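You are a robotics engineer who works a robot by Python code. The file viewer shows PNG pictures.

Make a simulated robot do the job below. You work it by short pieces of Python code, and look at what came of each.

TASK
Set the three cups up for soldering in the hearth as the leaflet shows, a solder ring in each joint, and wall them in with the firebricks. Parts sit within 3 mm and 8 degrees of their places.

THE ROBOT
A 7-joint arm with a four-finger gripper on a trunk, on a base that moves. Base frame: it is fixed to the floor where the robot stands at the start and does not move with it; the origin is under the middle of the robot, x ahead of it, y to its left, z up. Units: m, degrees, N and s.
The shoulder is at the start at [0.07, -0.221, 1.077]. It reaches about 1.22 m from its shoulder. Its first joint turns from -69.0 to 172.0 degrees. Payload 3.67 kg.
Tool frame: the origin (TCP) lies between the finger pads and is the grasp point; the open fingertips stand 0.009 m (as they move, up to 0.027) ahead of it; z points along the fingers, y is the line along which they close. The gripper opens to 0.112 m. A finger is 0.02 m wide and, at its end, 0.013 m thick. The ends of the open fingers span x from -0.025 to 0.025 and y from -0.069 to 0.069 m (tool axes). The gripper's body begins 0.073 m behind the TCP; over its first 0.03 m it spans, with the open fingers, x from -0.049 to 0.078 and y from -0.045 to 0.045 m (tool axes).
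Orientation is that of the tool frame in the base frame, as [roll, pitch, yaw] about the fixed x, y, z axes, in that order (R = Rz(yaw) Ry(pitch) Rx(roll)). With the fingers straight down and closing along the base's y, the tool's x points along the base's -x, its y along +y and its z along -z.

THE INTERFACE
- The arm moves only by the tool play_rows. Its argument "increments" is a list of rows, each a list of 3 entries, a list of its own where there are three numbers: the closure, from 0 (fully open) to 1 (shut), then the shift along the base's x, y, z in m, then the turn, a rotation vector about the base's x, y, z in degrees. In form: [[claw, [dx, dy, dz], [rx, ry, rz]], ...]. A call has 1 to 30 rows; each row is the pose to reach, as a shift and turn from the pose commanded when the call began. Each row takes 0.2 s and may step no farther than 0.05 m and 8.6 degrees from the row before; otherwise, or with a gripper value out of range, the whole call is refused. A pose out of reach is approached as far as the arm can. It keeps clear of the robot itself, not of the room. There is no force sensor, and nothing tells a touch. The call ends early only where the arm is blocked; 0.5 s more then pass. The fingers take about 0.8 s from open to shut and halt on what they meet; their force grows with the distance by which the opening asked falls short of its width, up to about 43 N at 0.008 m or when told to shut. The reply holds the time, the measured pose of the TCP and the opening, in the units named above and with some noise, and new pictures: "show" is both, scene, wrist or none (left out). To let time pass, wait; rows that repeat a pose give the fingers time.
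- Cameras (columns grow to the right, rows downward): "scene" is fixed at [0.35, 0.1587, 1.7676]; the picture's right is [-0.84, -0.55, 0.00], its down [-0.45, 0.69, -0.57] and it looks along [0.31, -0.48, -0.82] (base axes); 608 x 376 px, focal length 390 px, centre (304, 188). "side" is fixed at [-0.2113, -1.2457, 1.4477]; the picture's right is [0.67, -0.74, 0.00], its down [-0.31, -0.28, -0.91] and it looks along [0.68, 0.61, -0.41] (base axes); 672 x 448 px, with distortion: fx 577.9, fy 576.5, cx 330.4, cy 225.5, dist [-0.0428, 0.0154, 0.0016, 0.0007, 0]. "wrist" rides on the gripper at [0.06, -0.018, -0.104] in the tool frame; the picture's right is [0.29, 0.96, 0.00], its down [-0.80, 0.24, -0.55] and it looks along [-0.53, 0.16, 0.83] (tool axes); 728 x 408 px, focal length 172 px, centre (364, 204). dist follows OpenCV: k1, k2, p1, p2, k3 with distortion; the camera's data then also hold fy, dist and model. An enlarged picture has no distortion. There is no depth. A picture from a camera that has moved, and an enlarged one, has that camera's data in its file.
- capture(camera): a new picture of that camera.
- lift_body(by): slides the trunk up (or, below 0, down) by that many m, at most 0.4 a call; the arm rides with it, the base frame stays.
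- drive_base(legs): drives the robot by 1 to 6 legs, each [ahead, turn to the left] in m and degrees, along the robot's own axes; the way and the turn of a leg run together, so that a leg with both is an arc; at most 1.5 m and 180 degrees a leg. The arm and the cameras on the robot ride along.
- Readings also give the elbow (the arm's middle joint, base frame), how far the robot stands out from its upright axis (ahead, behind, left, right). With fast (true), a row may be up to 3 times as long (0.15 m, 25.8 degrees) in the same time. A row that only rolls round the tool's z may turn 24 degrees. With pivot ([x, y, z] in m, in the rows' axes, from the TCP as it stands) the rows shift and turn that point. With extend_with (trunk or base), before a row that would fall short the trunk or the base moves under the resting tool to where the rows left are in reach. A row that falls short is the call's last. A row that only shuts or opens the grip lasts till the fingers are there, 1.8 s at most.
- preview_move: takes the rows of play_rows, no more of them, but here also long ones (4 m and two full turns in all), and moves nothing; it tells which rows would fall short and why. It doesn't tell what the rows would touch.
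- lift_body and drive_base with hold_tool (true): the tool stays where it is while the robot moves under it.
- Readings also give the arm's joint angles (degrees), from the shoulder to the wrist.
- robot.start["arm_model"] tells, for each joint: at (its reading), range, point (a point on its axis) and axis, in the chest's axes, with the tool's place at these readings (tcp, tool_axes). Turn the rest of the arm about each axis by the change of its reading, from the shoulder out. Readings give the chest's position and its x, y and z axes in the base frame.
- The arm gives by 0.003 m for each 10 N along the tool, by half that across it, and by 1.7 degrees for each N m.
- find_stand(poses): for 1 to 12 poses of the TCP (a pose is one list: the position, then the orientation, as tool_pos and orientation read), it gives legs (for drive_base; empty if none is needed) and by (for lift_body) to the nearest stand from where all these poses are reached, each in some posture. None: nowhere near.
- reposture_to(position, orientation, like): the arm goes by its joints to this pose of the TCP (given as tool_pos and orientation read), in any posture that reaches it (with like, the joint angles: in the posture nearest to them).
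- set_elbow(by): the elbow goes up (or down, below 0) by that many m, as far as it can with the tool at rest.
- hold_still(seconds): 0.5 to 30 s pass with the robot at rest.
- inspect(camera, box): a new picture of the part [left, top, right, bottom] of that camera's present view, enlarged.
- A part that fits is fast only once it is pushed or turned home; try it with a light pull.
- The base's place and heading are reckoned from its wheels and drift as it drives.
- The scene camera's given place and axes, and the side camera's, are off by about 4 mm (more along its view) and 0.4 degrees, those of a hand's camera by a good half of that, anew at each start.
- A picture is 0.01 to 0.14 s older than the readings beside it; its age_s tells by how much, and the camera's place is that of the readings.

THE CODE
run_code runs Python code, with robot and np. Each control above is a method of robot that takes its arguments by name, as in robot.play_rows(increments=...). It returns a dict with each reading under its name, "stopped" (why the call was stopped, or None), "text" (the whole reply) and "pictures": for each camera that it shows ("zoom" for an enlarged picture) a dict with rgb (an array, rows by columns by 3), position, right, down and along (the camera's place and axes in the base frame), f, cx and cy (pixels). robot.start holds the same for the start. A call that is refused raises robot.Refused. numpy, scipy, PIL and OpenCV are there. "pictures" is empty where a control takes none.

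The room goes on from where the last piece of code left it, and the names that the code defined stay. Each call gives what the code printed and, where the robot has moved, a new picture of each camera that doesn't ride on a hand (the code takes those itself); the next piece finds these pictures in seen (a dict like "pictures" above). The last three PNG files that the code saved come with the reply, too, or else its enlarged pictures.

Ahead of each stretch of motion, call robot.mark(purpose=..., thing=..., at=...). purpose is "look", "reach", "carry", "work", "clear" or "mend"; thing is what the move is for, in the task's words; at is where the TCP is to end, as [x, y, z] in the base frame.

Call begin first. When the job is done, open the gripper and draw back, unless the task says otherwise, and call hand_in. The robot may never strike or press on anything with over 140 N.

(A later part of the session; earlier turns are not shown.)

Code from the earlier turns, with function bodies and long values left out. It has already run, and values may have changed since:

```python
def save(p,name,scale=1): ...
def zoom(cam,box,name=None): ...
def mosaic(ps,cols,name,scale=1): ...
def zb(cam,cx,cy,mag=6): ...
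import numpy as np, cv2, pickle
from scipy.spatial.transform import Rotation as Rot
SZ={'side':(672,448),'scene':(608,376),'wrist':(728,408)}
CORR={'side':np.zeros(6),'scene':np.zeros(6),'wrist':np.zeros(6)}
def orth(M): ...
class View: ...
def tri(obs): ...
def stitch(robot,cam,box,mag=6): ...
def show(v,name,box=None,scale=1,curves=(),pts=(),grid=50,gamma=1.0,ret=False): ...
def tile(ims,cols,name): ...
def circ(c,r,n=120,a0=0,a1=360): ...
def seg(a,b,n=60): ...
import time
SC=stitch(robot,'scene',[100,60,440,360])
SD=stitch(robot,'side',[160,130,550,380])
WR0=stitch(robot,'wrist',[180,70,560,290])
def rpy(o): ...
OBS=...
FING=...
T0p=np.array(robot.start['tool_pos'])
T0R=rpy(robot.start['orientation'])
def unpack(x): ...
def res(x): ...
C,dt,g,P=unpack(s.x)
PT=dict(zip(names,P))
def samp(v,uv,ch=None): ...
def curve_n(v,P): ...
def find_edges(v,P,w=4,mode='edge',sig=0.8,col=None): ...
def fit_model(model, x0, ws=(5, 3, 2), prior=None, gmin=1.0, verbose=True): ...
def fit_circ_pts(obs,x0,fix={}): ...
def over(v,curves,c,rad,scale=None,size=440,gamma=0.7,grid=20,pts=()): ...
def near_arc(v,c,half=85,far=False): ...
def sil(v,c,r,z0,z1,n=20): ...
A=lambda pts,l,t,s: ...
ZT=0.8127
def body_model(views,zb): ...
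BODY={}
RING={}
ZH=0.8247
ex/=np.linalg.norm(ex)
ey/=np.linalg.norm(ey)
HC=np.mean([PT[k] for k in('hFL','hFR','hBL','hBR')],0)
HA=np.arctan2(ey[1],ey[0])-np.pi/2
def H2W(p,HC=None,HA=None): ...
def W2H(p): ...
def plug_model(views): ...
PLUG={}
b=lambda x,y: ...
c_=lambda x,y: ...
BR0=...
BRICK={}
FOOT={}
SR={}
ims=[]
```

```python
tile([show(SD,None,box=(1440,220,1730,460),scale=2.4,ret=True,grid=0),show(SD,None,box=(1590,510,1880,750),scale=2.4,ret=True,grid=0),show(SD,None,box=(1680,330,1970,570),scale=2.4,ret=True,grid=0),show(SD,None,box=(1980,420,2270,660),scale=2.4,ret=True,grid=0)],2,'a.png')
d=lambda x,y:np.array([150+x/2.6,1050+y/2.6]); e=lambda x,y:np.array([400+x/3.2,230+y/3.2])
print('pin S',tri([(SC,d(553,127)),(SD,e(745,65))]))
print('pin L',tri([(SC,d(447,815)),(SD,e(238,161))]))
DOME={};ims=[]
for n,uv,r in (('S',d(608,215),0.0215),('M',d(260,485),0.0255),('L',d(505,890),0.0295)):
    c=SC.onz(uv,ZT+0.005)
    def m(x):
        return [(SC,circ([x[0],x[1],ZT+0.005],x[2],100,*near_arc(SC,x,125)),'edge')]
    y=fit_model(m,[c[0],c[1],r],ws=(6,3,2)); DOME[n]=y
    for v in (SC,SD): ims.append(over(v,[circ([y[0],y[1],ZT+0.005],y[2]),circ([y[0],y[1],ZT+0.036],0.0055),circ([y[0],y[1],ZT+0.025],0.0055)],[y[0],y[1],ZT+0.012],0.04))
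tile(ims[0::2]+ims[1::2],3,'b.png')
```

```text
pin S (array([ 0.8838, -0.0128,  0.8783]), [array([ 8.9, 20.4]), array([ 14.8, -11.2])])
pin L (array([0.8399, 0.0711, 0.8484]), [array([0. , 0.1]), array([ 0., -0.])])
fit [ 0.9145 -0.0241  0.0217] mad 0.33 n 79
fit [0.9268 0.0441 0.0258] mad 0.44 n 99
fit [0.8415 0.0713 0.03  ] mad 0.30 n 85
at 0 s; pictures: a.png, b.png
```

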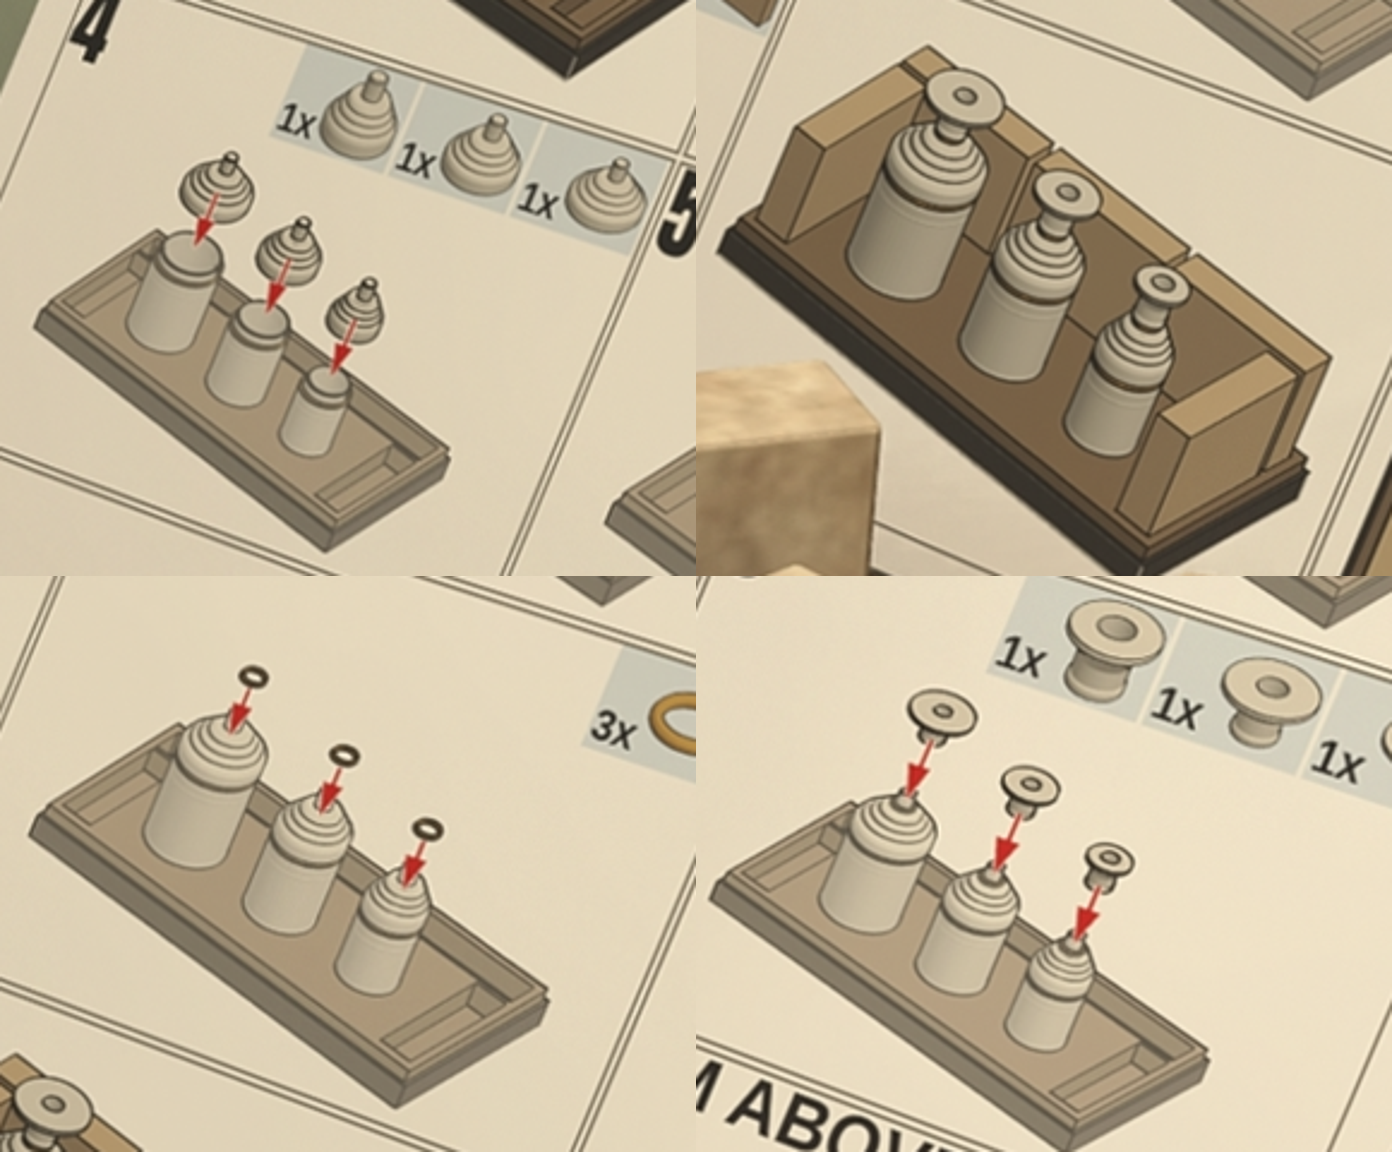

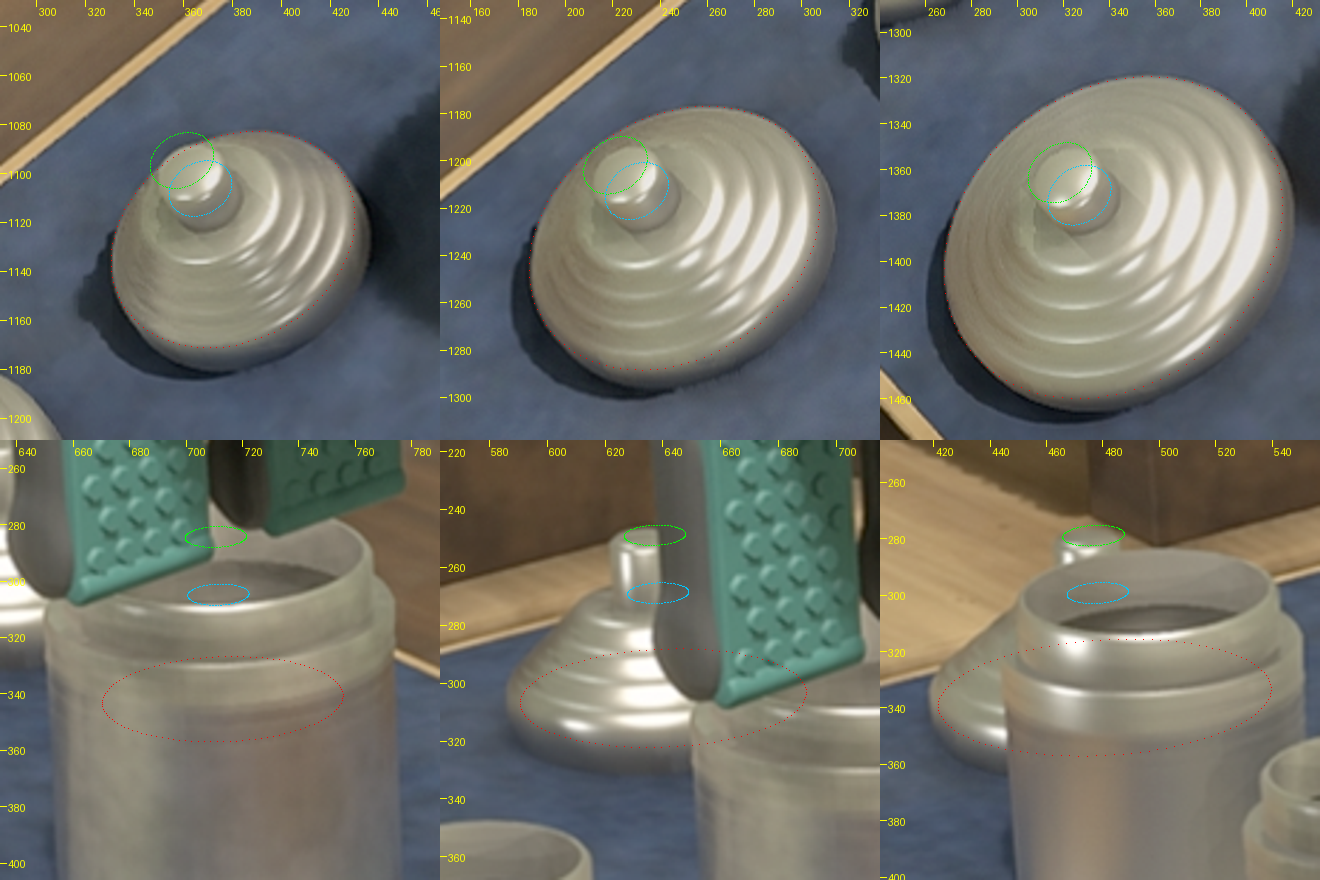

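```python
print('pin M',tri([(SC,d(199,407)),(SD,e(745,65))]))
Tp=T0p+dt[:3]; TR=Rot.from_rotvec(dt[3:]).as_matrix()@T0R
def onplane_tool(v,uv,ax,val,Tp=Tp,TR=TR):
    p,dd=v.ray(np.array(uv,float)); p=(p-Tp)@TR; dd=dd@TR; t=(val-p[ax])/dd[ax]; return p+t*dd
f_=lambda x,y:(600+x/2.6,130+y/2.6)
print('knuckle cap centre',onplane_tool(SD,f_(922,308),0,0.027),onplane_tool(SD,f_(68,52),0,0.027))
for nm,q in dict(top=f_(915,234),bot=f_(940,372),left=f_(878,290),right=f_(975,320),padtop=f_(860,316),padbot=f_(855,695),tipout=f_(905,712),bulge=f_(915,650),back=f_(925,450),linkpad=f_(712,37)).items():
    print(nm,onplane_tool(SD,q,0,0.025))
print('wrist cap',onplane_tool(WR0,(138,470),0,0.027),onplane_tool(WR0,(2003,960),0,0.027),'base pivot',onplane_tool(WR0,(578,1095),0,0.027))
print(tri([(WR0,(138,470)),(SD,f_(922,308))])[0]-Tp,tri([(WR0,(2003,960)),(SD,f_(68,52))])[0]-Tp)
for nm,p,yaw in [('bodyL',(0.854,-0.09,0.86),-7.5),('domeM',(0.925,0.044,0.84),-7.5),('ringL',(0.737,0.083,0.84),-8),('plugS',(0.6445,-0.437,0.87),-7.5),('ring3',(0.575,-0.8,0.845),-6),('footS',(0.695,-0.816,0.85),90),('footS',(0.695,-0.816,0.85),-90),('D',(0.7675,-0.782,0.89),-70),('B',(0.639,-0.679,0.89),83.7),('B',(0.639,-0.679,0.89),-96.3)]:
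    r=robot.preview_move(increments=[[0,list(np.array(p)-T0p),[0,0,yaw]]]); print(nm,yaw,r['text'][:400])
print(r)
```

```text
pin M (array([0.9236, 0.0442, 0.8486]), [array([-0.2, -0.4]), array([-0.3,  0.2])])
knuckle cap centre [ 0.027  -0.0704 -0.0408] [ 0.027   0.0667 -0.0411]
top [ 0.025  -0.0676 -0.0481]
bot [ 0.025  -0.0711 -0.033 ]
left [ 0.025  -0.062  -0.0404]
right [ 0.025  -0.0763 -0.0402]
padtop [ 0.025  -0.0592 -0.0367]
padbot [ 0.025  -0.0575  0.0085]
tipout [ 0.025  -0.0651  0.0085]
bulge [ 0.025  -0.0667  0.0007]
back [ 0.025  -0.0687 -0.0234]
linkpad [ 0.025  -0.0375 -0.0641]
wrist cap [ 0.027  -0.0684 -0.0418] [ 0.027   0.0663 -0.0424] base pivot [ 0.027  -0.0281 -0.0791]
[-0.0261 -0.0696  0.0403] [-0.0264  0.0679  0.0408]
bodyL -7.5 every row is in reach
domeM -7.5 every row is in reach
ringL -8 every row is in reach
plugS -7.5 every row is in reach
ring3 -6 every row is in reach
footS 90 every row is in reach
footS -90 every row is in reach
D -70 every row is in reach
B 83.7 every row is in reach
B -96.3 every row is in reach
{'stopped': None, 'text': 'every row is in reach', 'every row is in reach': '', 'pictures': {}}
at 0 s; pictures: scene, side
```

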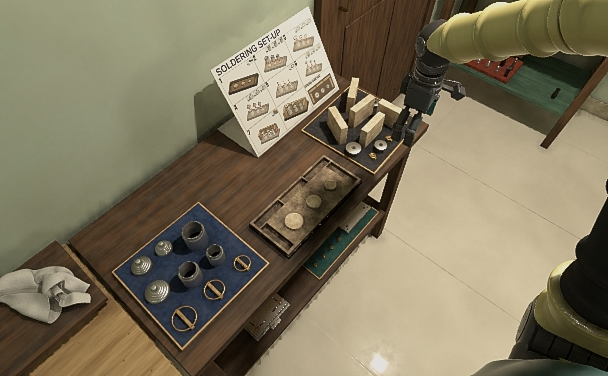

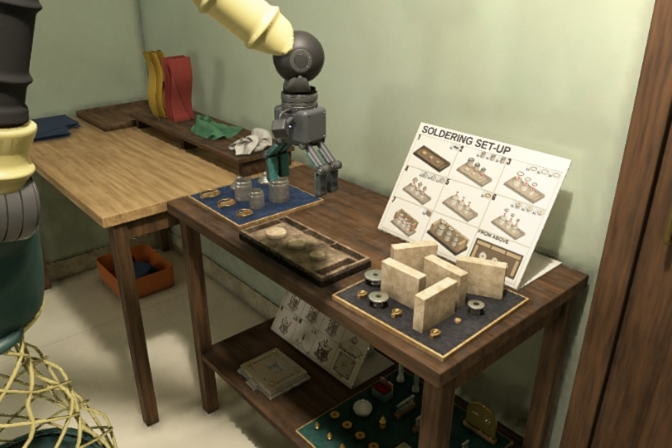

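```python
lib3=r'''
def tipz(w): return 0.009+np.sqrt(0.0555**2-(w/2-0.0155)**2)-0.038
def clo(w): return float(np.clip(1-w/0.112,0,1))
def smooth(t): t=np.clip(t,0,1); return t*t*(3-2*t)
def blend(pts,rad):
    pts=[np.array(p,float) for p in pts]; out=[pts[0]]
    for i in range(1,len(pts)-1):
        a,b,c=pts[i-1:i+2]; la=np.linalg.norm(b-a); lc=np.linalg.norm(c-b)
        r=rad[i-1] if hasattr(rad,'__len__') else rad
        ra=min(r,la*(0.98 if i==1 else 0.5)); rc=min(r,lc*(0.98 if i==len(pts)-2 else 0.5))
        p0=b+(a-b)/la*ra; p2=b+(c-b)/lc*rc
        for t in np.linspace(0,1,25): out.append((1-t)**2*p0+2*t*(1-t)*b+t*t*p2)
    out.append(pts[-1]); return np.array(out)
def plan(wps,yaw=None,w=None,rad=0.04,vmax=0.044,acc=0.012,yspan=(0.1,0.9),wspan=(0.15,0.85),v0=None,v1=None,nmin=1):
    P=blend([S['p']]+list(wps),rad)
    s=np.r_[0,np.cumsum(np.linalg.norm(np.diff(P,axis=0),axis=1))]; L=s[-1]
    yaw=S['yaw'] if yaw is None else yaw; w=S['w'] if w is None else w
    g=np.linspace(0,L,2001); gm=(g[1:]+g[:-1])/2
    a0=acc if v0 is None else v0; a1=acc if v1 is None else v1
    v=np.minimum(vmax,np.minimum(np.sqrt(2*a0*gm),np.sqrt(2*a1*(L-gm))))
    yg=S['yaw']+(yaw-S['yaw'])*smooth((g/L-yspan[0])/(yspan[1]-yspan[0]))
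    dT=np.maximum(np.diff(g)/v,np.abs(np.diff(yg))/8.0)
    T=np.r_[0,np.cumsum(dT)]; n=max(int(np.ceil(T[-1])),nmin)
    gs=np.interp(np.linspace(0,T[-1],n+1)[1:],T,g)
    Q=np.stack([np.interp(gs,s,P[:,k]) for k in range(3)],1)
    Y=np.interp(gs,g,yg); Wd=S['w']+(w-S['w'])*smooth((gs/L-wspan[0])/(wspan[1]-wspan[0]))
    return [(q,y,x) for q,y,x in zip(Q,Y,Wd)]
def rows_of(tr): return [[clo(x),[float(a) for a in (q-S['p'])],[0.,0.,float(y-S['yaw'])]] for q,y,x in tr]
def play(tr):
    global LAST
    while tr:
        part,tr=tr[:30],tr[30:]
        r=robot.play_rows(increments=rows_of(part),show='none')
        S['p'],S['yaw'],S['w']=np.array(part[-1][0]),part[-1][1],part[-1][2]; LAST=r
        LOG.append((S['p'].copy(),S['yaw'],S['w'],r))
        print('t %.1f rows %d cmd'%(r['time_s'],len(part)),S['p'],'yaw %.1f w %.4f'%(S['yaw'],S['w']),'| meas-cmd mm',((np.array(r['tool_pos'])-S['p'])*1000).round(1),r['orientation'],'w',r['gripper_width'],'J',r['joint angles'])
        if r['stopped'] or 'short' in r['text'] or 'block' in r['text']:
            print('!!!',r['text']); raise RuntimeError('stopped')
    return r
def hold(w,n=1): return [(S['p'].copy(),S['yaw'],w)]*n
def then(tr,w,n=1): return tr+[(tr[-1][0],tr[-1][1],w)]*n
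def mark(purpose,thing,at): robot.mark(purpose=purpose,thing=thing,at=[round(float(a),4) for a in at])
def look(cam,c,rad,mag=6):
    p=robot.capture(camera=cam)['pictures'][cam]; v=View(cam,p)
    cs=np.array(c,float).reshape(-1,3)
    uv=v.proj(np.concatenate([cs+np.array(d)*rad for d in [(1,0,0),(-1,0,0),(0,1,0),(0,-1,0),(0,0,1),(0,0,-1),(.7,.7,0),(.7,-.7,0),(-.7,.7,0),(-.7,-.7,0)]]))
    W,H=SZ[cam]; l,t=np.floor(uv.min(0)); r,b=np.ceil(uv.max(0))
    return stitch(robot,cam,[int(max(l,0)),int(max(t,0)),int(min(r,W)),int(min(b,H))],mag)
'''
open('lib3.py','w').write(lib3); exec(lib3)
S={'p':T0p+dt[:3],'yaw':0.0,'w':0.112}; LOG=[]
tgt=np.array([*BODY['L'][:2],0.877+0.018+tipz(0.078)])
tr=plan([tgt+[-0.01,-0.012,0.06],tgt],yaw=-7.5,w=0.078,rad=0.08)
print(len(tr),robot.preview_move(increments=rows_of(tr))['text'])
mark('reach','large cup body',tgt)
r=play(tr); print(r['text'])
W1=stitch(robot,'wrist',[250,100,510,300]); print(W1.p0,W1.R0)
show(W1,'a.png',scale=0.85,curves=[circ([*BODY['L'][:2],BODY['L'][4]],0.0256),circ([*BODY['S'][:2],BODY['S'][4]],0.018),circ(RING['S'][:3],RING['S'][3])],grid=100)
```

```text
18 every row is in reach
t 4.2 rows 18 cmd [ 0.8541 -0.09    0.9163] yaw -7.5 w 0.0780 | meas-cmd mm [ 0.5 -1.6 -1.2] [179.8, 0.0, 172.3] w 0.0776 J [134.7, -12.5, -0.4, 83.1, 11.8, -51.5, 9.0]
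time_s: 4.2
tool_pos: [0.8546, -0.0916, 0.9151]
orientation: [179.8, 0.0, 172.3]
gripper_width: 0.0776
joint angles: [134.7, -12.5, -0.4, 83.1, 11.8, -51.5, 9.0]
elbow: [0.4578, -0.107, 1.4085]
joints allow a turn about the tool's z of: [20.0, -220.0]
trunk travel left (down, up): [-0.525, 0.315]
robot x, y, heading: [-0.0007, 0.0009, 0.1]
stands out: [0.909, 0.28, 0.3, 0.302]
chest position: [-0.0002, -0.0012, 1.0767]
chest axes: [[1.0, 0.0001, -0.0001], [-0.0001, 1.0, 0.0002], [0.0001, -0.0002, 1.0]]
[ 0.7907 -0.1025  1.0179] [[-0.1574  0.9875  0.0043]
 [ 0.8224  0.1287  0.5541]
 [ 0.5466  0.0908 -0.8325]]
at 4 s; pictures: scene, side, a.png
```

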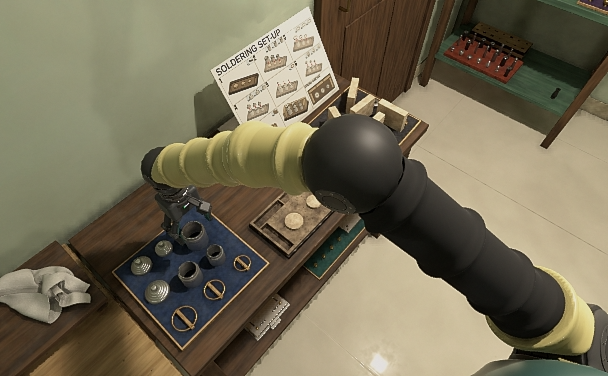

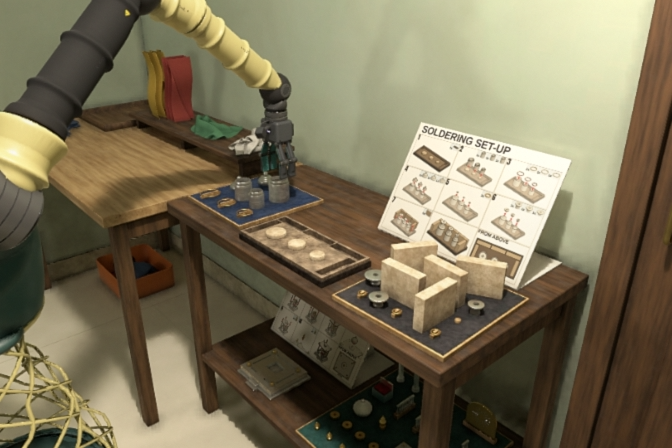

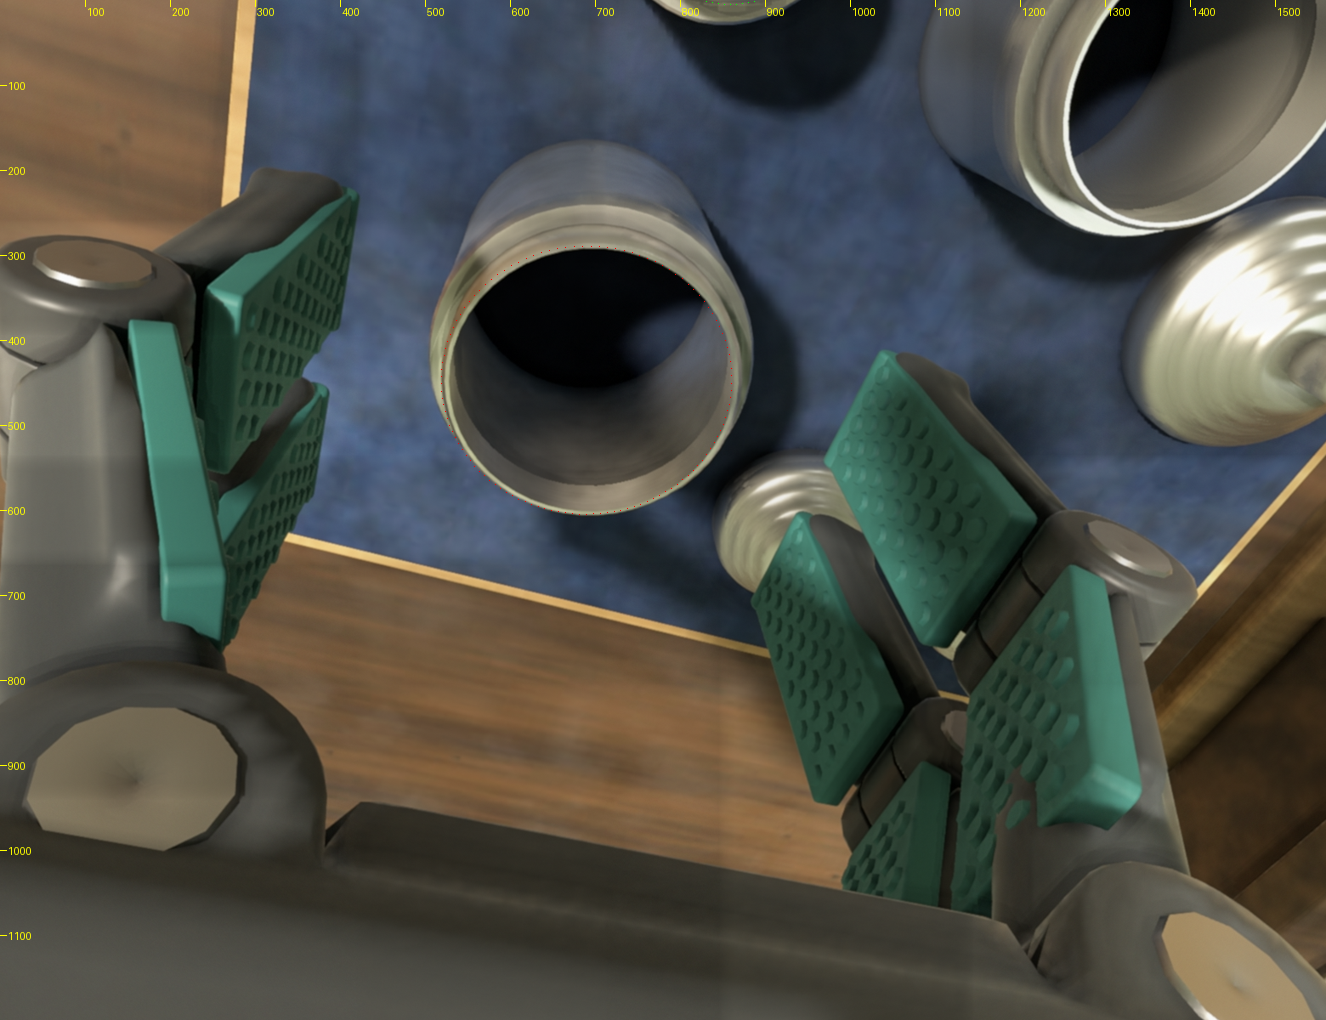

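```python
W1b=stitch(robot,'wrist',[200,0,640,240],4)
p=robot.capture(camera='wrist')['pictures']['wrist']
show(W1b,'a.png',scale=0.8,curves=[circ(RING[n][:3],RING[n][3]) for n in RING]+[circ([*BODY[n][:2],BODY[n][4]],BODY[n][2]) for n in BODY],pts=list(PT.values()),grid=100)
save(p,'b.png',1.8)
AM=robot.start['arm_model']
def fk(r):
    q=np.radians(np.array(r['joint angles'])-AM['at']); R=np.eye(3); t=np.zeros(3)
    for a,pt,ang in zip(AM['axis'],AM['point'],q):
        a=np.array(a)/np.linalg.norm(a); Ri=Rot.from_rotvec(a*ang).as_matrix(); ti=np.array(pt)-Ri@pt
        t=R@ti+t; R=R@Ri
    Cx=np.array(r['chest axes']).T
    return r['chest position']+Cx@(R@AM['tcp']+t),Cx@R@np.array(AM['tool_axes']).T
for rr,v in ((robot.start,WR0),(LAST,W1)):
    pf,Rf=fk(rr); print('fk',pf,'read',rr['tool_pos'],'cam in fk tool',(v.p0-pf)@Rf, 'cam in read tool',(v.p0-rr['tool_pos'])@rpy(rr['orientation'])); print(v.R0@Rf); print(v.R0@rpy(rr['orientation']))
```

```text
fk [ 0.4936 -0.5435  1.08  ] read [0.4925, -0.542, 1.0804] cam in fk tool [ 0.0593 -0.0176 -0.1019] cam in read tool [ 0.0582 -0.0193 -0.1016]
[[ 0.2894  0.9572  0.0001]
 [-0.7973  0.2411 -0.5533]
 [-0.5296  0.1601  0.833 ]]
[[ 0.2873  0.9578 -0.0033]
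 [-0.7987  0.2377 -0.5527]
 [-0.5286  0.1615  0.8334]]
fk [ 0.8543 -0.0921  0.9159] read [0.8546, -0.0916, 0.9151] cam in fk tool [ 0.0616 -0.0185 -0.1021] cam in read tool [ 0.0619 -0.019  -0.1029]
[[ 0.2888  0.9574 -0.0016]
 [-0.7977  0.2397 -0.5533]
 [-0.5293  0.1611  0.833 ]]
[[ 0.2883  0.9575 -0.0009]
 [-0.7978  0.2397 -0.5532]
 [-0.5295  0.1603  0.833 ]]
at 4 s; pictures: a.png, b.png
```

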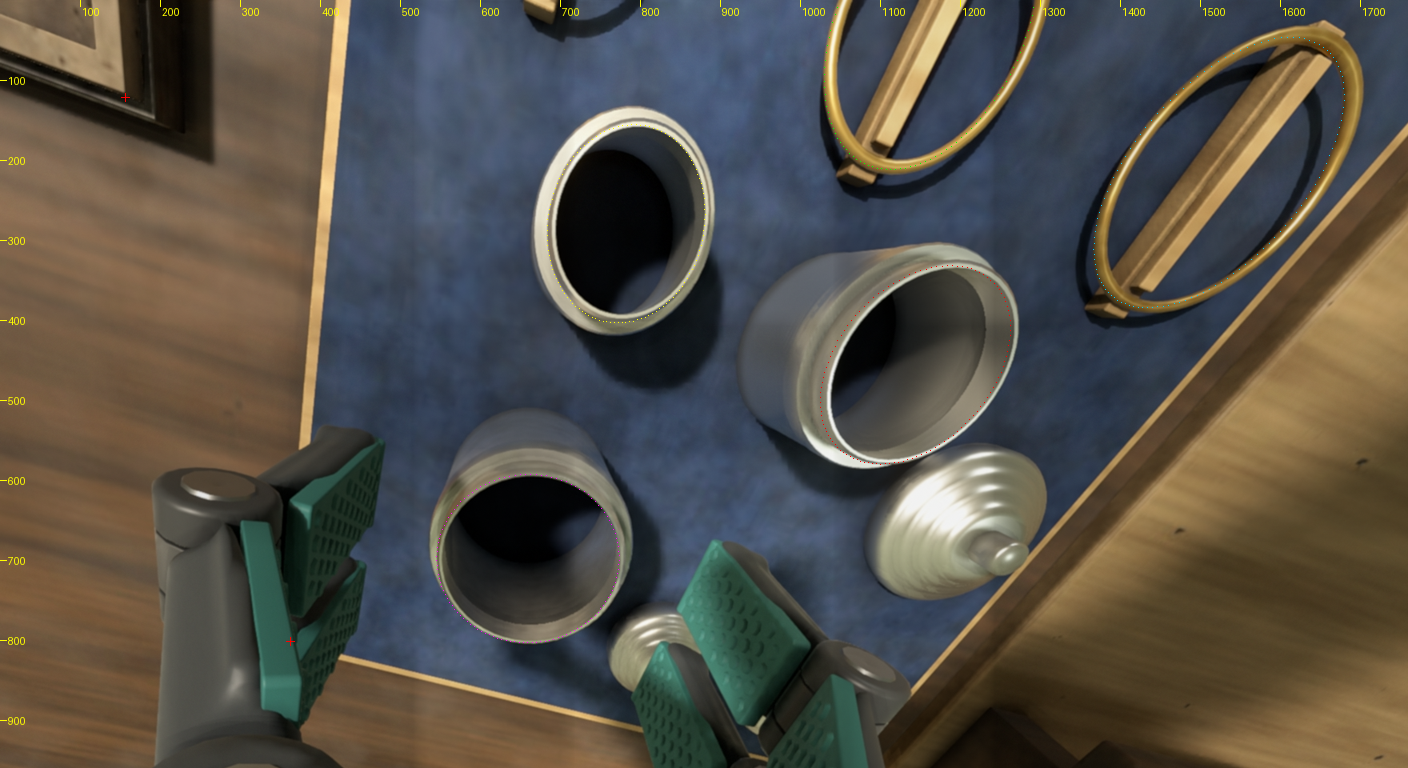

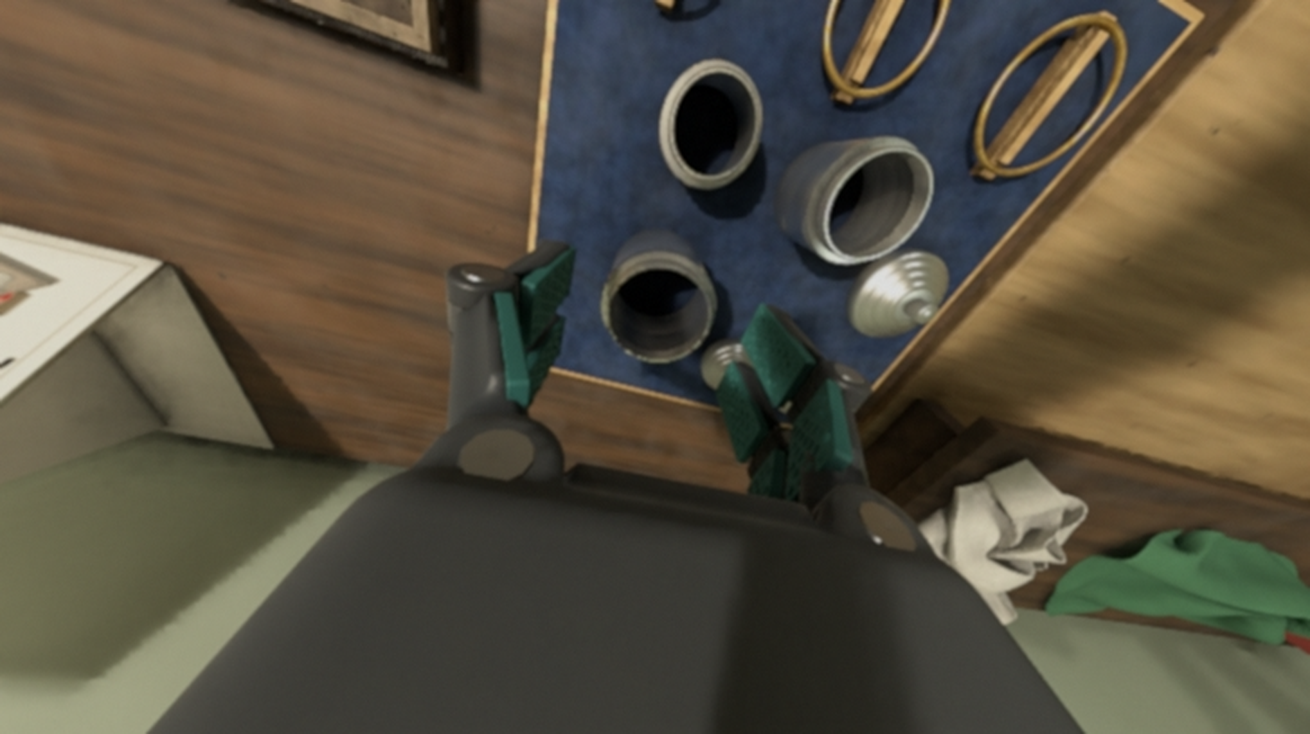

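```python
tile([over(W1,[],[*BODY['L'][:2],BODY['L'][4]],0.036,size=700,grid=50),over(W1b,[],[*BODY['S'][:2],BODY['S'][4]],0.036,size=700,grid=50),
 show(W1b,None,box=(80,20,220,160),scale=5,grid=20,ret=True,gamma=0.6),show(W1,None,box=(330,190,470,330),scale=5,grid=20,ret=True,gamma=0.7)],2,'a.png')
tile([show(W1,None,box=(300,190,460,620),scale=2.5,grid=20,ret=True,gamma=0.7),show(W1,None,box=(860,380,1100,760),scale=2.8,grid=20,ret=True,gamma=0.7)],2,'b.png')
SD1=stitch(robot,'side',[235,140,375,285]); show(SD1,'c.png',scale=1.5)
```

```text
at 4 s; pictures: a.png, b.png, c.png
```

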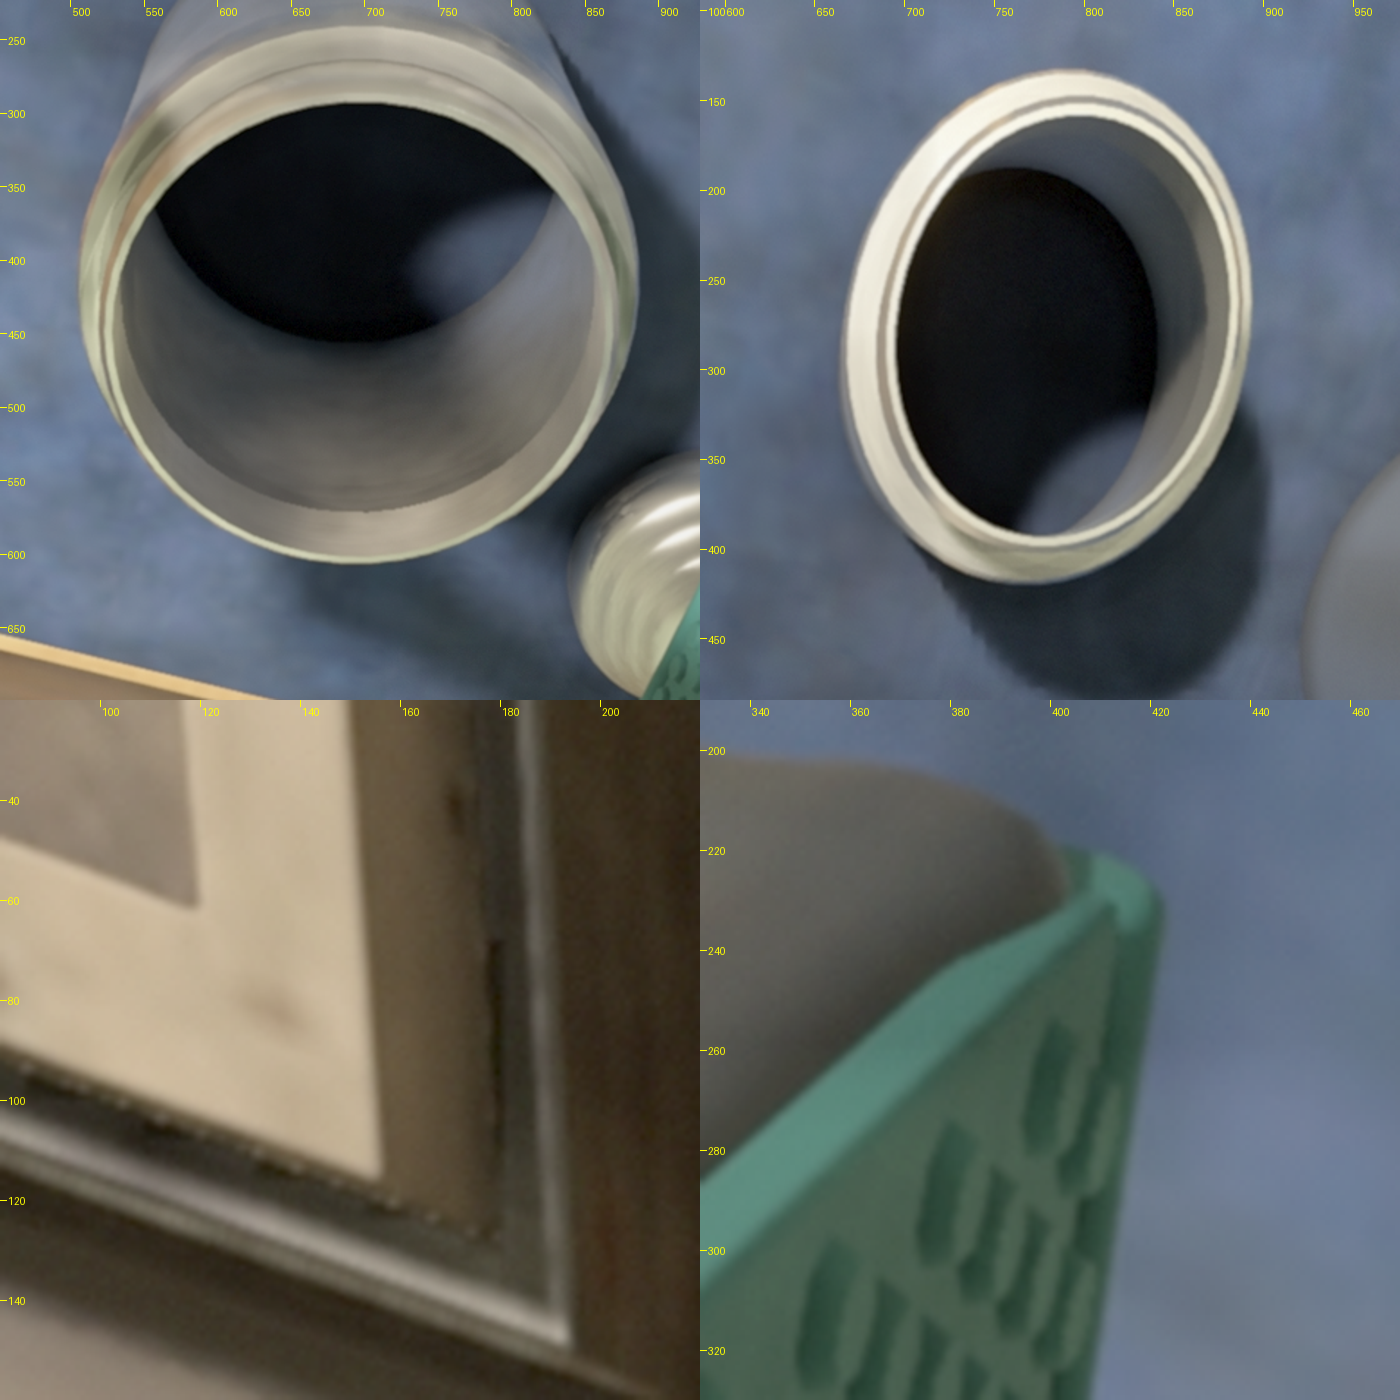

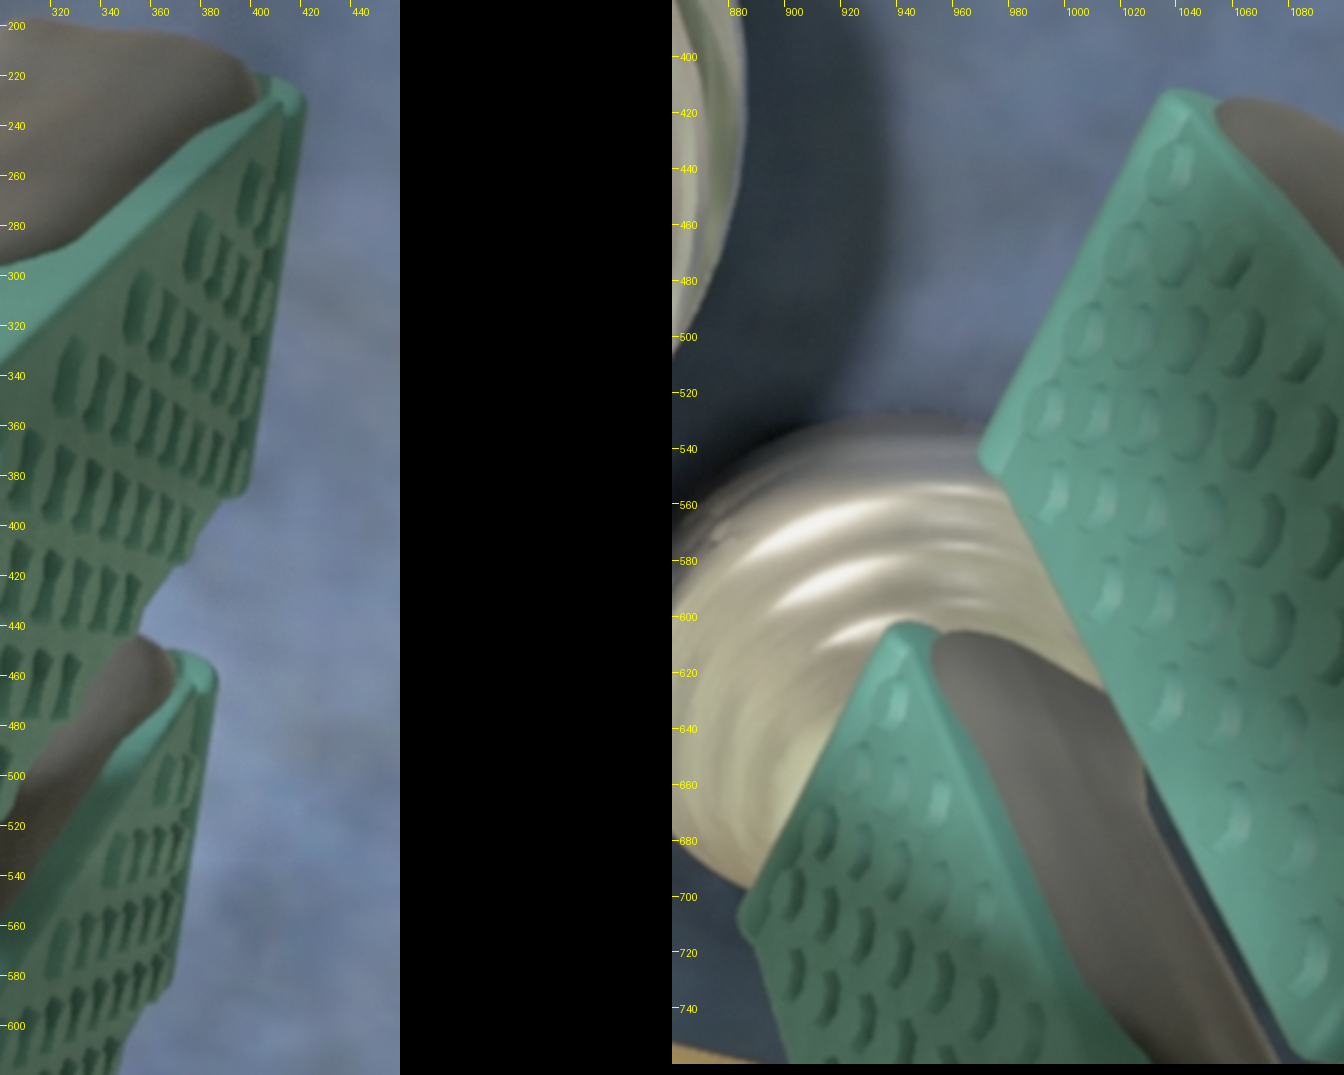

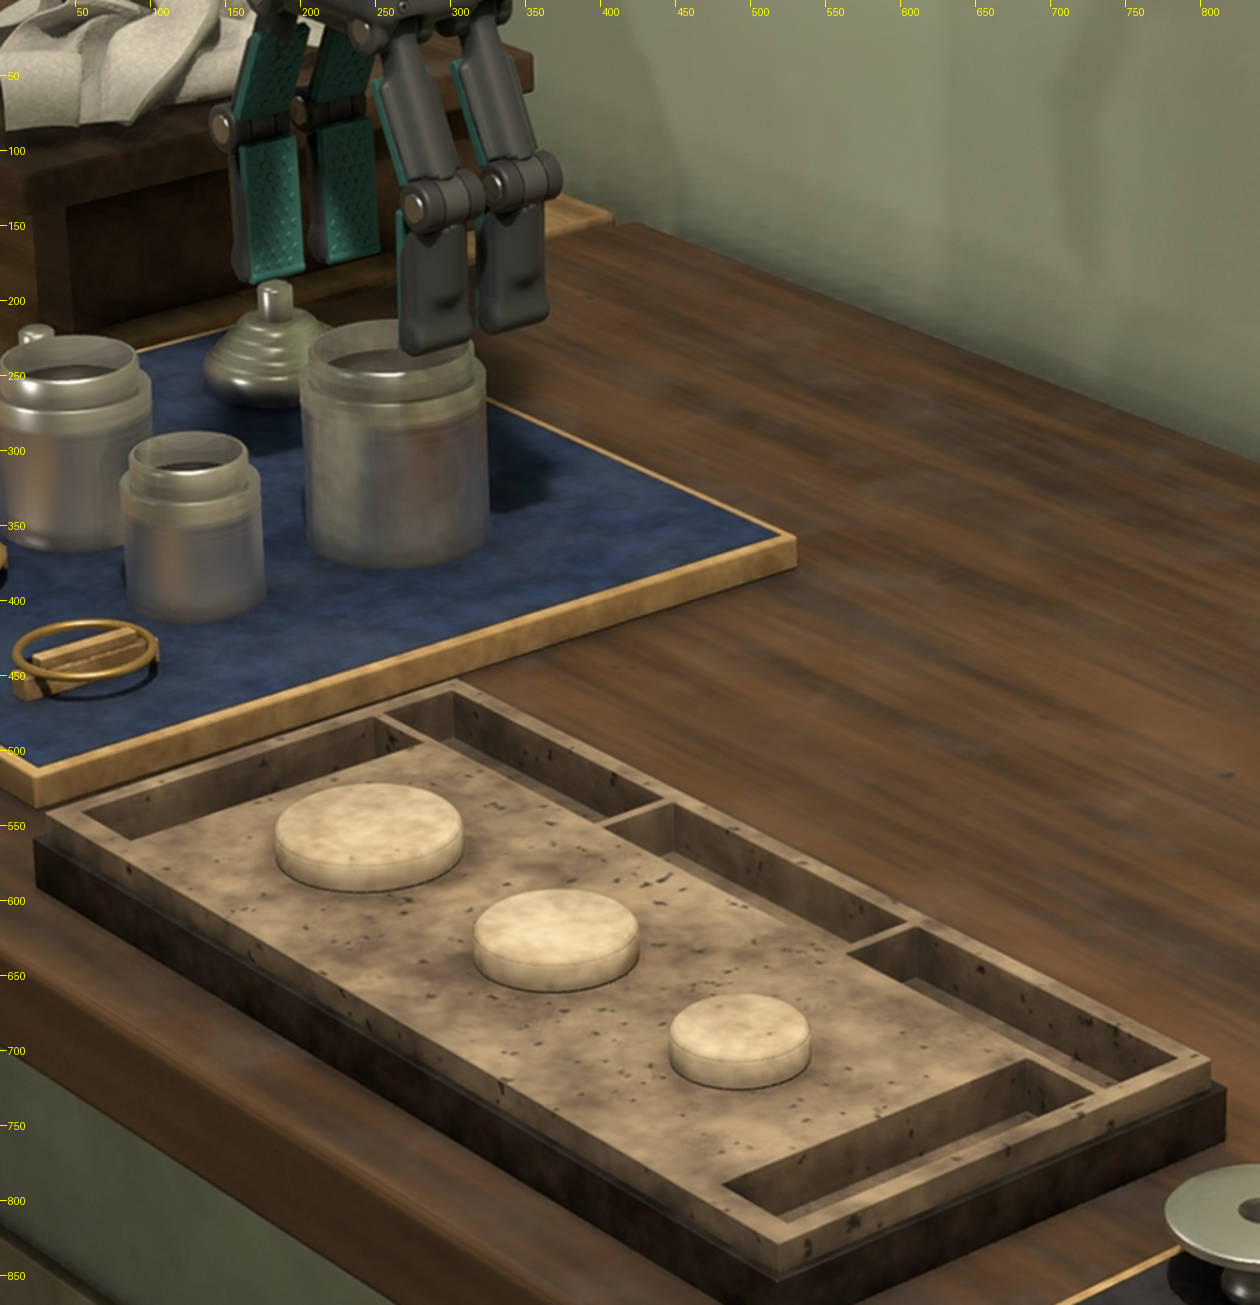

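```python
lib4=r'''
class Bundle:
    def __init__(s): s.P={}; s.pri={}; s.pts=[]; s.curves=[]; s.shots={}; s.extra=[]
    def add(s,n,val,sig=None,mu=None):
        s.P[n]=np.array(val,float).ravel().copy()
        if sig is not None: s.pri[n]=(np.array(val if mu is None else mu,float).ravel().copy(),np.array(sig,float))
    def shot(s,k,views,r):
        s.shots[k]=(views,r); s.add('x%s'%k,np.zeros(6),[.0008]*3+[.0015]*3)
    def apply(s,P):
        for c in CORR: CORR[c]=P[c]
        for k,(vs,r) in s.shots.items():
            for v in vs: v.extra=P['x%s'%k]
    def tool(s,v,P=None):
        P=s.P if P is None else P
        p,R=v.pose(); m=P['mount']
        return p+R.T@m[:3], R.T@Rot.from_rotvec(m[3:]).as_matrix()@MR0
    def solve(s,ws=(3,2),verbose=True):
        ks=list(s.P); ix=np.cumsum([0]+[len(s.P[k]) for k in ks])
        un=lambda x:{k:x[ix[i]:ix[i+1]] for i,k in enumerate(ks)}
        x=np.concatenate([s.P[k] for k in ks])
        for w in ws:
            P=un(x); s.apply(P)
            E=[find_edges(c['v'],c['f'](P),w*c.get('ws',1),c['mode'],col=c.get('col'),sig=c.get('sig',0.8)) for c in s.curves]
            def f(x,split=False):
                P=un(x); s.apply(P); r=[]
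                for v,fn,uv,sg in s.pts: r.append((v.proj(fn(P))-uv)/sg)
                for c,e in zip(s.curves,E):
                    ok=e[2]>c.get('gmin',0.5); q=((c['v'].proj(c['f'](P))-e[0])*e[1]).sum(1)[ok]
                    r.append(np.arcsinh(q/0.5)*0.5/c.get('s',0.3)*np.sqrt(6/max(ok.sum(),6)))
                for k,(mu,sg) in s.pri.items(): r.append((P[k]-mu)/sg)
                for k,(vs,rr) in s.shots.items():
                    tp,tR=s.tool(vs[0],P); r.append((tp-rr['tool_pos'])/0.001); r.append(Rot.from_matrix(tR@rpy(rr['orientation']).T).as_rotvec()/0.003)
                for e in s.extra: r.append(np.atleast_1d(e(P)))
                return r if split else np.concatenate(r)
            so=least_squares(f,x,x_scale=0.001,max_nfev=12); x=so.x
        s.P={k:v.copy() for k,v in un(x).items()}; s.apply(s.P); s.r=f(x,True); s.apply(s.P)
        s.sd=un(np.sqrt(np.diag(np.linalg.inv(so.jac.T@so.jac))))
        if verbose:
            print('cost',so.cost,'pts',[round(float(np.linalg.norm(q)),1) for q in s.r[:len(s.pts)]])
            print('curves',[round(float(np.linalg.norm(q)),1) for q in s.r[len(s.pts):len(s.pts)+len(s.curves)]])
'''
open('lib4.py','w').write(lib4); exec(lib4)
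pw,Rw=WR0.pose(); MR0=Rw@TR
B=Bundle()
for c,k in (('scene',1),('side',1),('wrist',0.6)): B.add(c,CORR[c],k*np.array([.003,.003,.005,.005,.005,.005]),np.zeros(6))
B.add('mount',np.r_[Rw@(Tp-pw),0,0,0],[.005]*3+[.01]*3)
B.shot(0,[WR0],robot.start); B.shot(1,[W1,W1b],LAST)
for n in OBS:
    B.add(n,PT[n])
    for v,uv in OBS[n]: B.pts.append((v,lambda P,n=n:P[n],np.array(uv),0.7))
B.pts.append((W1b,lambda P:P['hBL'],np.array([156.3,116]),0.7))
for grp in (['blueFR','blueFL','blueBR','greyFL','greyFR','greyBL'],['hFL','hFR','hBR','hBL']):
    B.extra.append(lambda P,grp=grp:(lambda z:(z-z.mean())/0.00015)(np.array([P[n][2] for n in grp])))
B.add('g',[0.0246,0.0054,0.0005,-0.001],[.001,.001,.001,.0007])
B.add('tz1',[0],[0.002])
def fpt(shotv,w,sx,i,sy,tz=None):
    def fn(P):
        tp,tR=B.tool(shotv,P); g=P['g']
        return tp+tR@np.array([sx*g[i],sy*(w/2+g[2]),tipz(w)+g[3]+(P[tz][0] if tz else 0)])
    return fn
for v,uv,sx,i,sy in FING: B.pts.append((v,fpt(WR0,0.112,sx,i,sy),np.array(uv),2.5 if v.name=='wrist' else 1.5))
for uv,sx,i,sy in [((417,230),1,0,-1),((395,384),1,1,-1),((382,461),-1,1,-1),((365,583),-1,0,-1),((1039,417),1,0,1),((974,543),1,1,1),((942,607),-1,1,1),((888,707),-1,0,1)]:
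    B.pts.append((W1,fpt(W1,0.0778,sx,i,sy,'tz1'),np.array(uv),2.0))
for uv,sx,i,sy in [((253,279),1,0,1),((302,270),1,1,1),((328,263),-1,1,1),((379,252),-1,0,1)]:
    B.pts.append((SD1,fpt(W1,0.0778,sx,i,sy,'tz1'),np.array(uv)/1.5,1.5))
for n in RING:
    B.add('ring'+n,RING[n][:4])
    for v in (SC,SD)+((W1b,) if n!='S' else ()):
        B.curves.append(dict(v=v,f=lambda P,n=n:circ(P['ring'+n][:3],P['ring'+n][3],100),mode='ridge',col=(1,.5,-1),sig=2.0 if v is not W1b else 4,gmin=0.2,ws=1.5 if v is not W1b else 5,s=0.3 if v is not W1b else 1.0))
for n in BODY:
    y=BODY[n]; B.add('rim'+n,[y[0],y[1],y[4],y[2]-0.0010,y[2]])
    for v in (SC,SD1 if n=='L' else SD):
        B.curves.append(dict(v=v,f=lambda P,n=n,v=v:circ(P['rim'+n][:3],P['rim'+n][4],40,*near_arc(v,BODY[n],60,True)),mode='edge',s=0.5))
    B.curves.append(dict(v=SC,f=lambda P,n=n:circ(P['rim'+n][:3],P['rim'+n][3],40,*near_arc(SC,BODY[n],70)),mode='-',s=0.5))
    v=W1 if n=='L' else W1b
    B.curves.append(dict(v=v,f=lambda P,n=n:circ(P['rim'+n][:3],P['rim'+n][3],120),mode='-',ws=3,s=0.5))
    if n!='S': B.curves.append(dict(v=v,f=lambda P,n=n,v=v:circ(P['rim'+n][:3],P['rim'+n][4],40,*near_arc(v,BODY[n],50,True)),mode='+',ws=3,s=0.5))
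# sign of the normals
uv,nn=curve_n(W1,circ([*BODY['L'][:2],0.877],0.025)); print('normal points', 'outward' if ((uv-uv.mean(0))*nn).sum()>0 else 'inward')
```

```text
normal points inward
at 4 s; pictures: none, as the robot has not moved
```

```python
t=time.time(); B.solve(ws=(3,2,1.5)); print(time.time()-t)
for k in B.P: print(k,B.P[k],(B.sd[k]*1000).round(2))
for k,(vs,rr) in B.shots.items(): print(k,B.tool(vs[0])[0],rr['tool_pos'],fk(rr)[0],Rot.from_matrix(B.tool(vs[0])[1]).as_euler('xyz',degrees=True))
P=B.P
show(W1b,'a.png',box=(400,0,1760,850),scale=1,curves=[circ(P['ring'+n][:3],P['ring'+n][3]) for n in RING]+[circ(P['rim'+n][:3],P['rim'+n][3]) for n in BODY],grid=100)
```

```text
cost 29.78400853141896 pts [0.1, 0.1, 0.4, 0.6, 0.2, 0.1, 0.2, 0.5, 0.1, 0.3, 0.2, 0.2, 0.2, 0.2, 0.3, 0.4, 0.7, 0.7, 0.9, 0.4, 0.7, 0.8, 0.6, 0.5, 0.2, 0.1, 0.1, 0.7, 0.3, 0.5, 0.9, 0.6, 0.3, 0.3, 0.5, 0.9, 0.9, 0.3, 0.4, 1.1, 1.4, 0.2, 0.4, 0.6, 0.8, 0.7, 0.1, 0.4, 0.8, 1.5, 0.9, 1.5, 1.3]
curves [1.0, 1.4, 0.9, 1.3, 1.6, 1.2, 1.8, 1.4, 0.3, 2.0, 0.5, 0.8, 1.4, 0.3, 0.4, 0.3, 0.6, 0.7, 1.9, 0.7, 0.9, 1.0]
26.24595594406128
scene [ 0.0012  0.0015  0.0021 -0.002   0.0014  0.0001] [1.76 1.48 1.57 1.26 1.57 1.03]
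side [-0.0002  0.0024 -0.0004 -0.0015  0.      0.0032] [1.51 1.19 2.26 0.74 1.05 0.91]
wrist [ 0.0005  0.001  -0.0013  0.0003 -0.0008  0.0008] [0.8  0.84 1.04 1.41 1.25 1.36]
mount [ 0.0003 -0.005   0.1213  0.0018  0.0015  0.0004] [0.09 0.38 0.67 2.17 1.99 1.22]
x0 [ 0.0003  0.     -0.0009  0.0006  0.0002  0.0004] [0.64 0.63 0.64 1.21 1.12 1.09]
x1 [-0.0002  0.0002  0.0008 -0.0005 -0.0004 -0.0002] [0.64 0.62 0.63 1.26 1.16 1.1 ]
blueFR [ 0.6592 -0.1422  0.8125] [0.77 0.76 1.01]
blueFL [0.6995 0.1359 0.8125] [0.88 0.97 1.01]
blueBR [ 0.9375 -0.1827  0.8125] [0.94 0.82 1.01]
greyFL [ 0.5639 -0.5612  0.8124] [0.8  0.75 1.01]
greyFR [ 0.5362 -0.8413  0.8125] [0.95 1.01 1.01]
greyBL [ 0.8437 -0.5889  0.8125] [0.98 0.84 1.01]
hFL [ 0.6238 -0.1884  0.8244] [0.76 0.74 0.99]
hFR [ 0.5814 -0.5086  0.8244] [0.77 0.72 0.99]
hBR [ 0.7246 -0.5276  0.8244] [0.83 0.74 0.99]
hBL [ 0.767  -0.2074  0.8244] [0.75 0.73 0.99]
leafL [ 0.8989 -0.4172  0.8061] [0.93 0.8  1.1 ]
g [ 0.0246  0.0054  0.0007 -0.0011] [0.13 0.11 0.17 0.66]
tz1 [-0.0001] [0.25]
ringS [ 0.711  -0.1037  0.8228  0.0205] [0.75 0.74 0.98 0.06]
ringM [ 0.7246 -0.01    0.8227  0.0245] [0.79 0.81 0.99 0.06]
ringL [0.7381 0.0836 0.8227 0.0285] [0.84 0.89 1.   0.06]
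rimL [ 0.8552 -0.0896  0.8776  0.0248  0.0256] [0.8  0.76 0.99 0.07 0.08]
rimS [ 0.7767 -0.0797  0.8615  0.0168  0.0178] [0.76 0.75 0.97 0.04 0.13]
rimM [ 0.7935 -0.0036  0.8694  0.0208  0.0217] [0.8  0.82 0.98 0.05 0.08]
0 [ 0.4937 -0.542   1.0804] [0.4925, -0.542, 1.0804] [ 0.4936 -0.5435  1.08  ] [ 179.9975    0.0094 -179.8902]
1 [ 0.8535 -0.0916  0.9152] [0.8546, -0.0916, 0.9151] [ 0.8543 -0.0921  0.9159] [179.8463   0.0564 172.3774]
at 4 s; pictures: a.png
```

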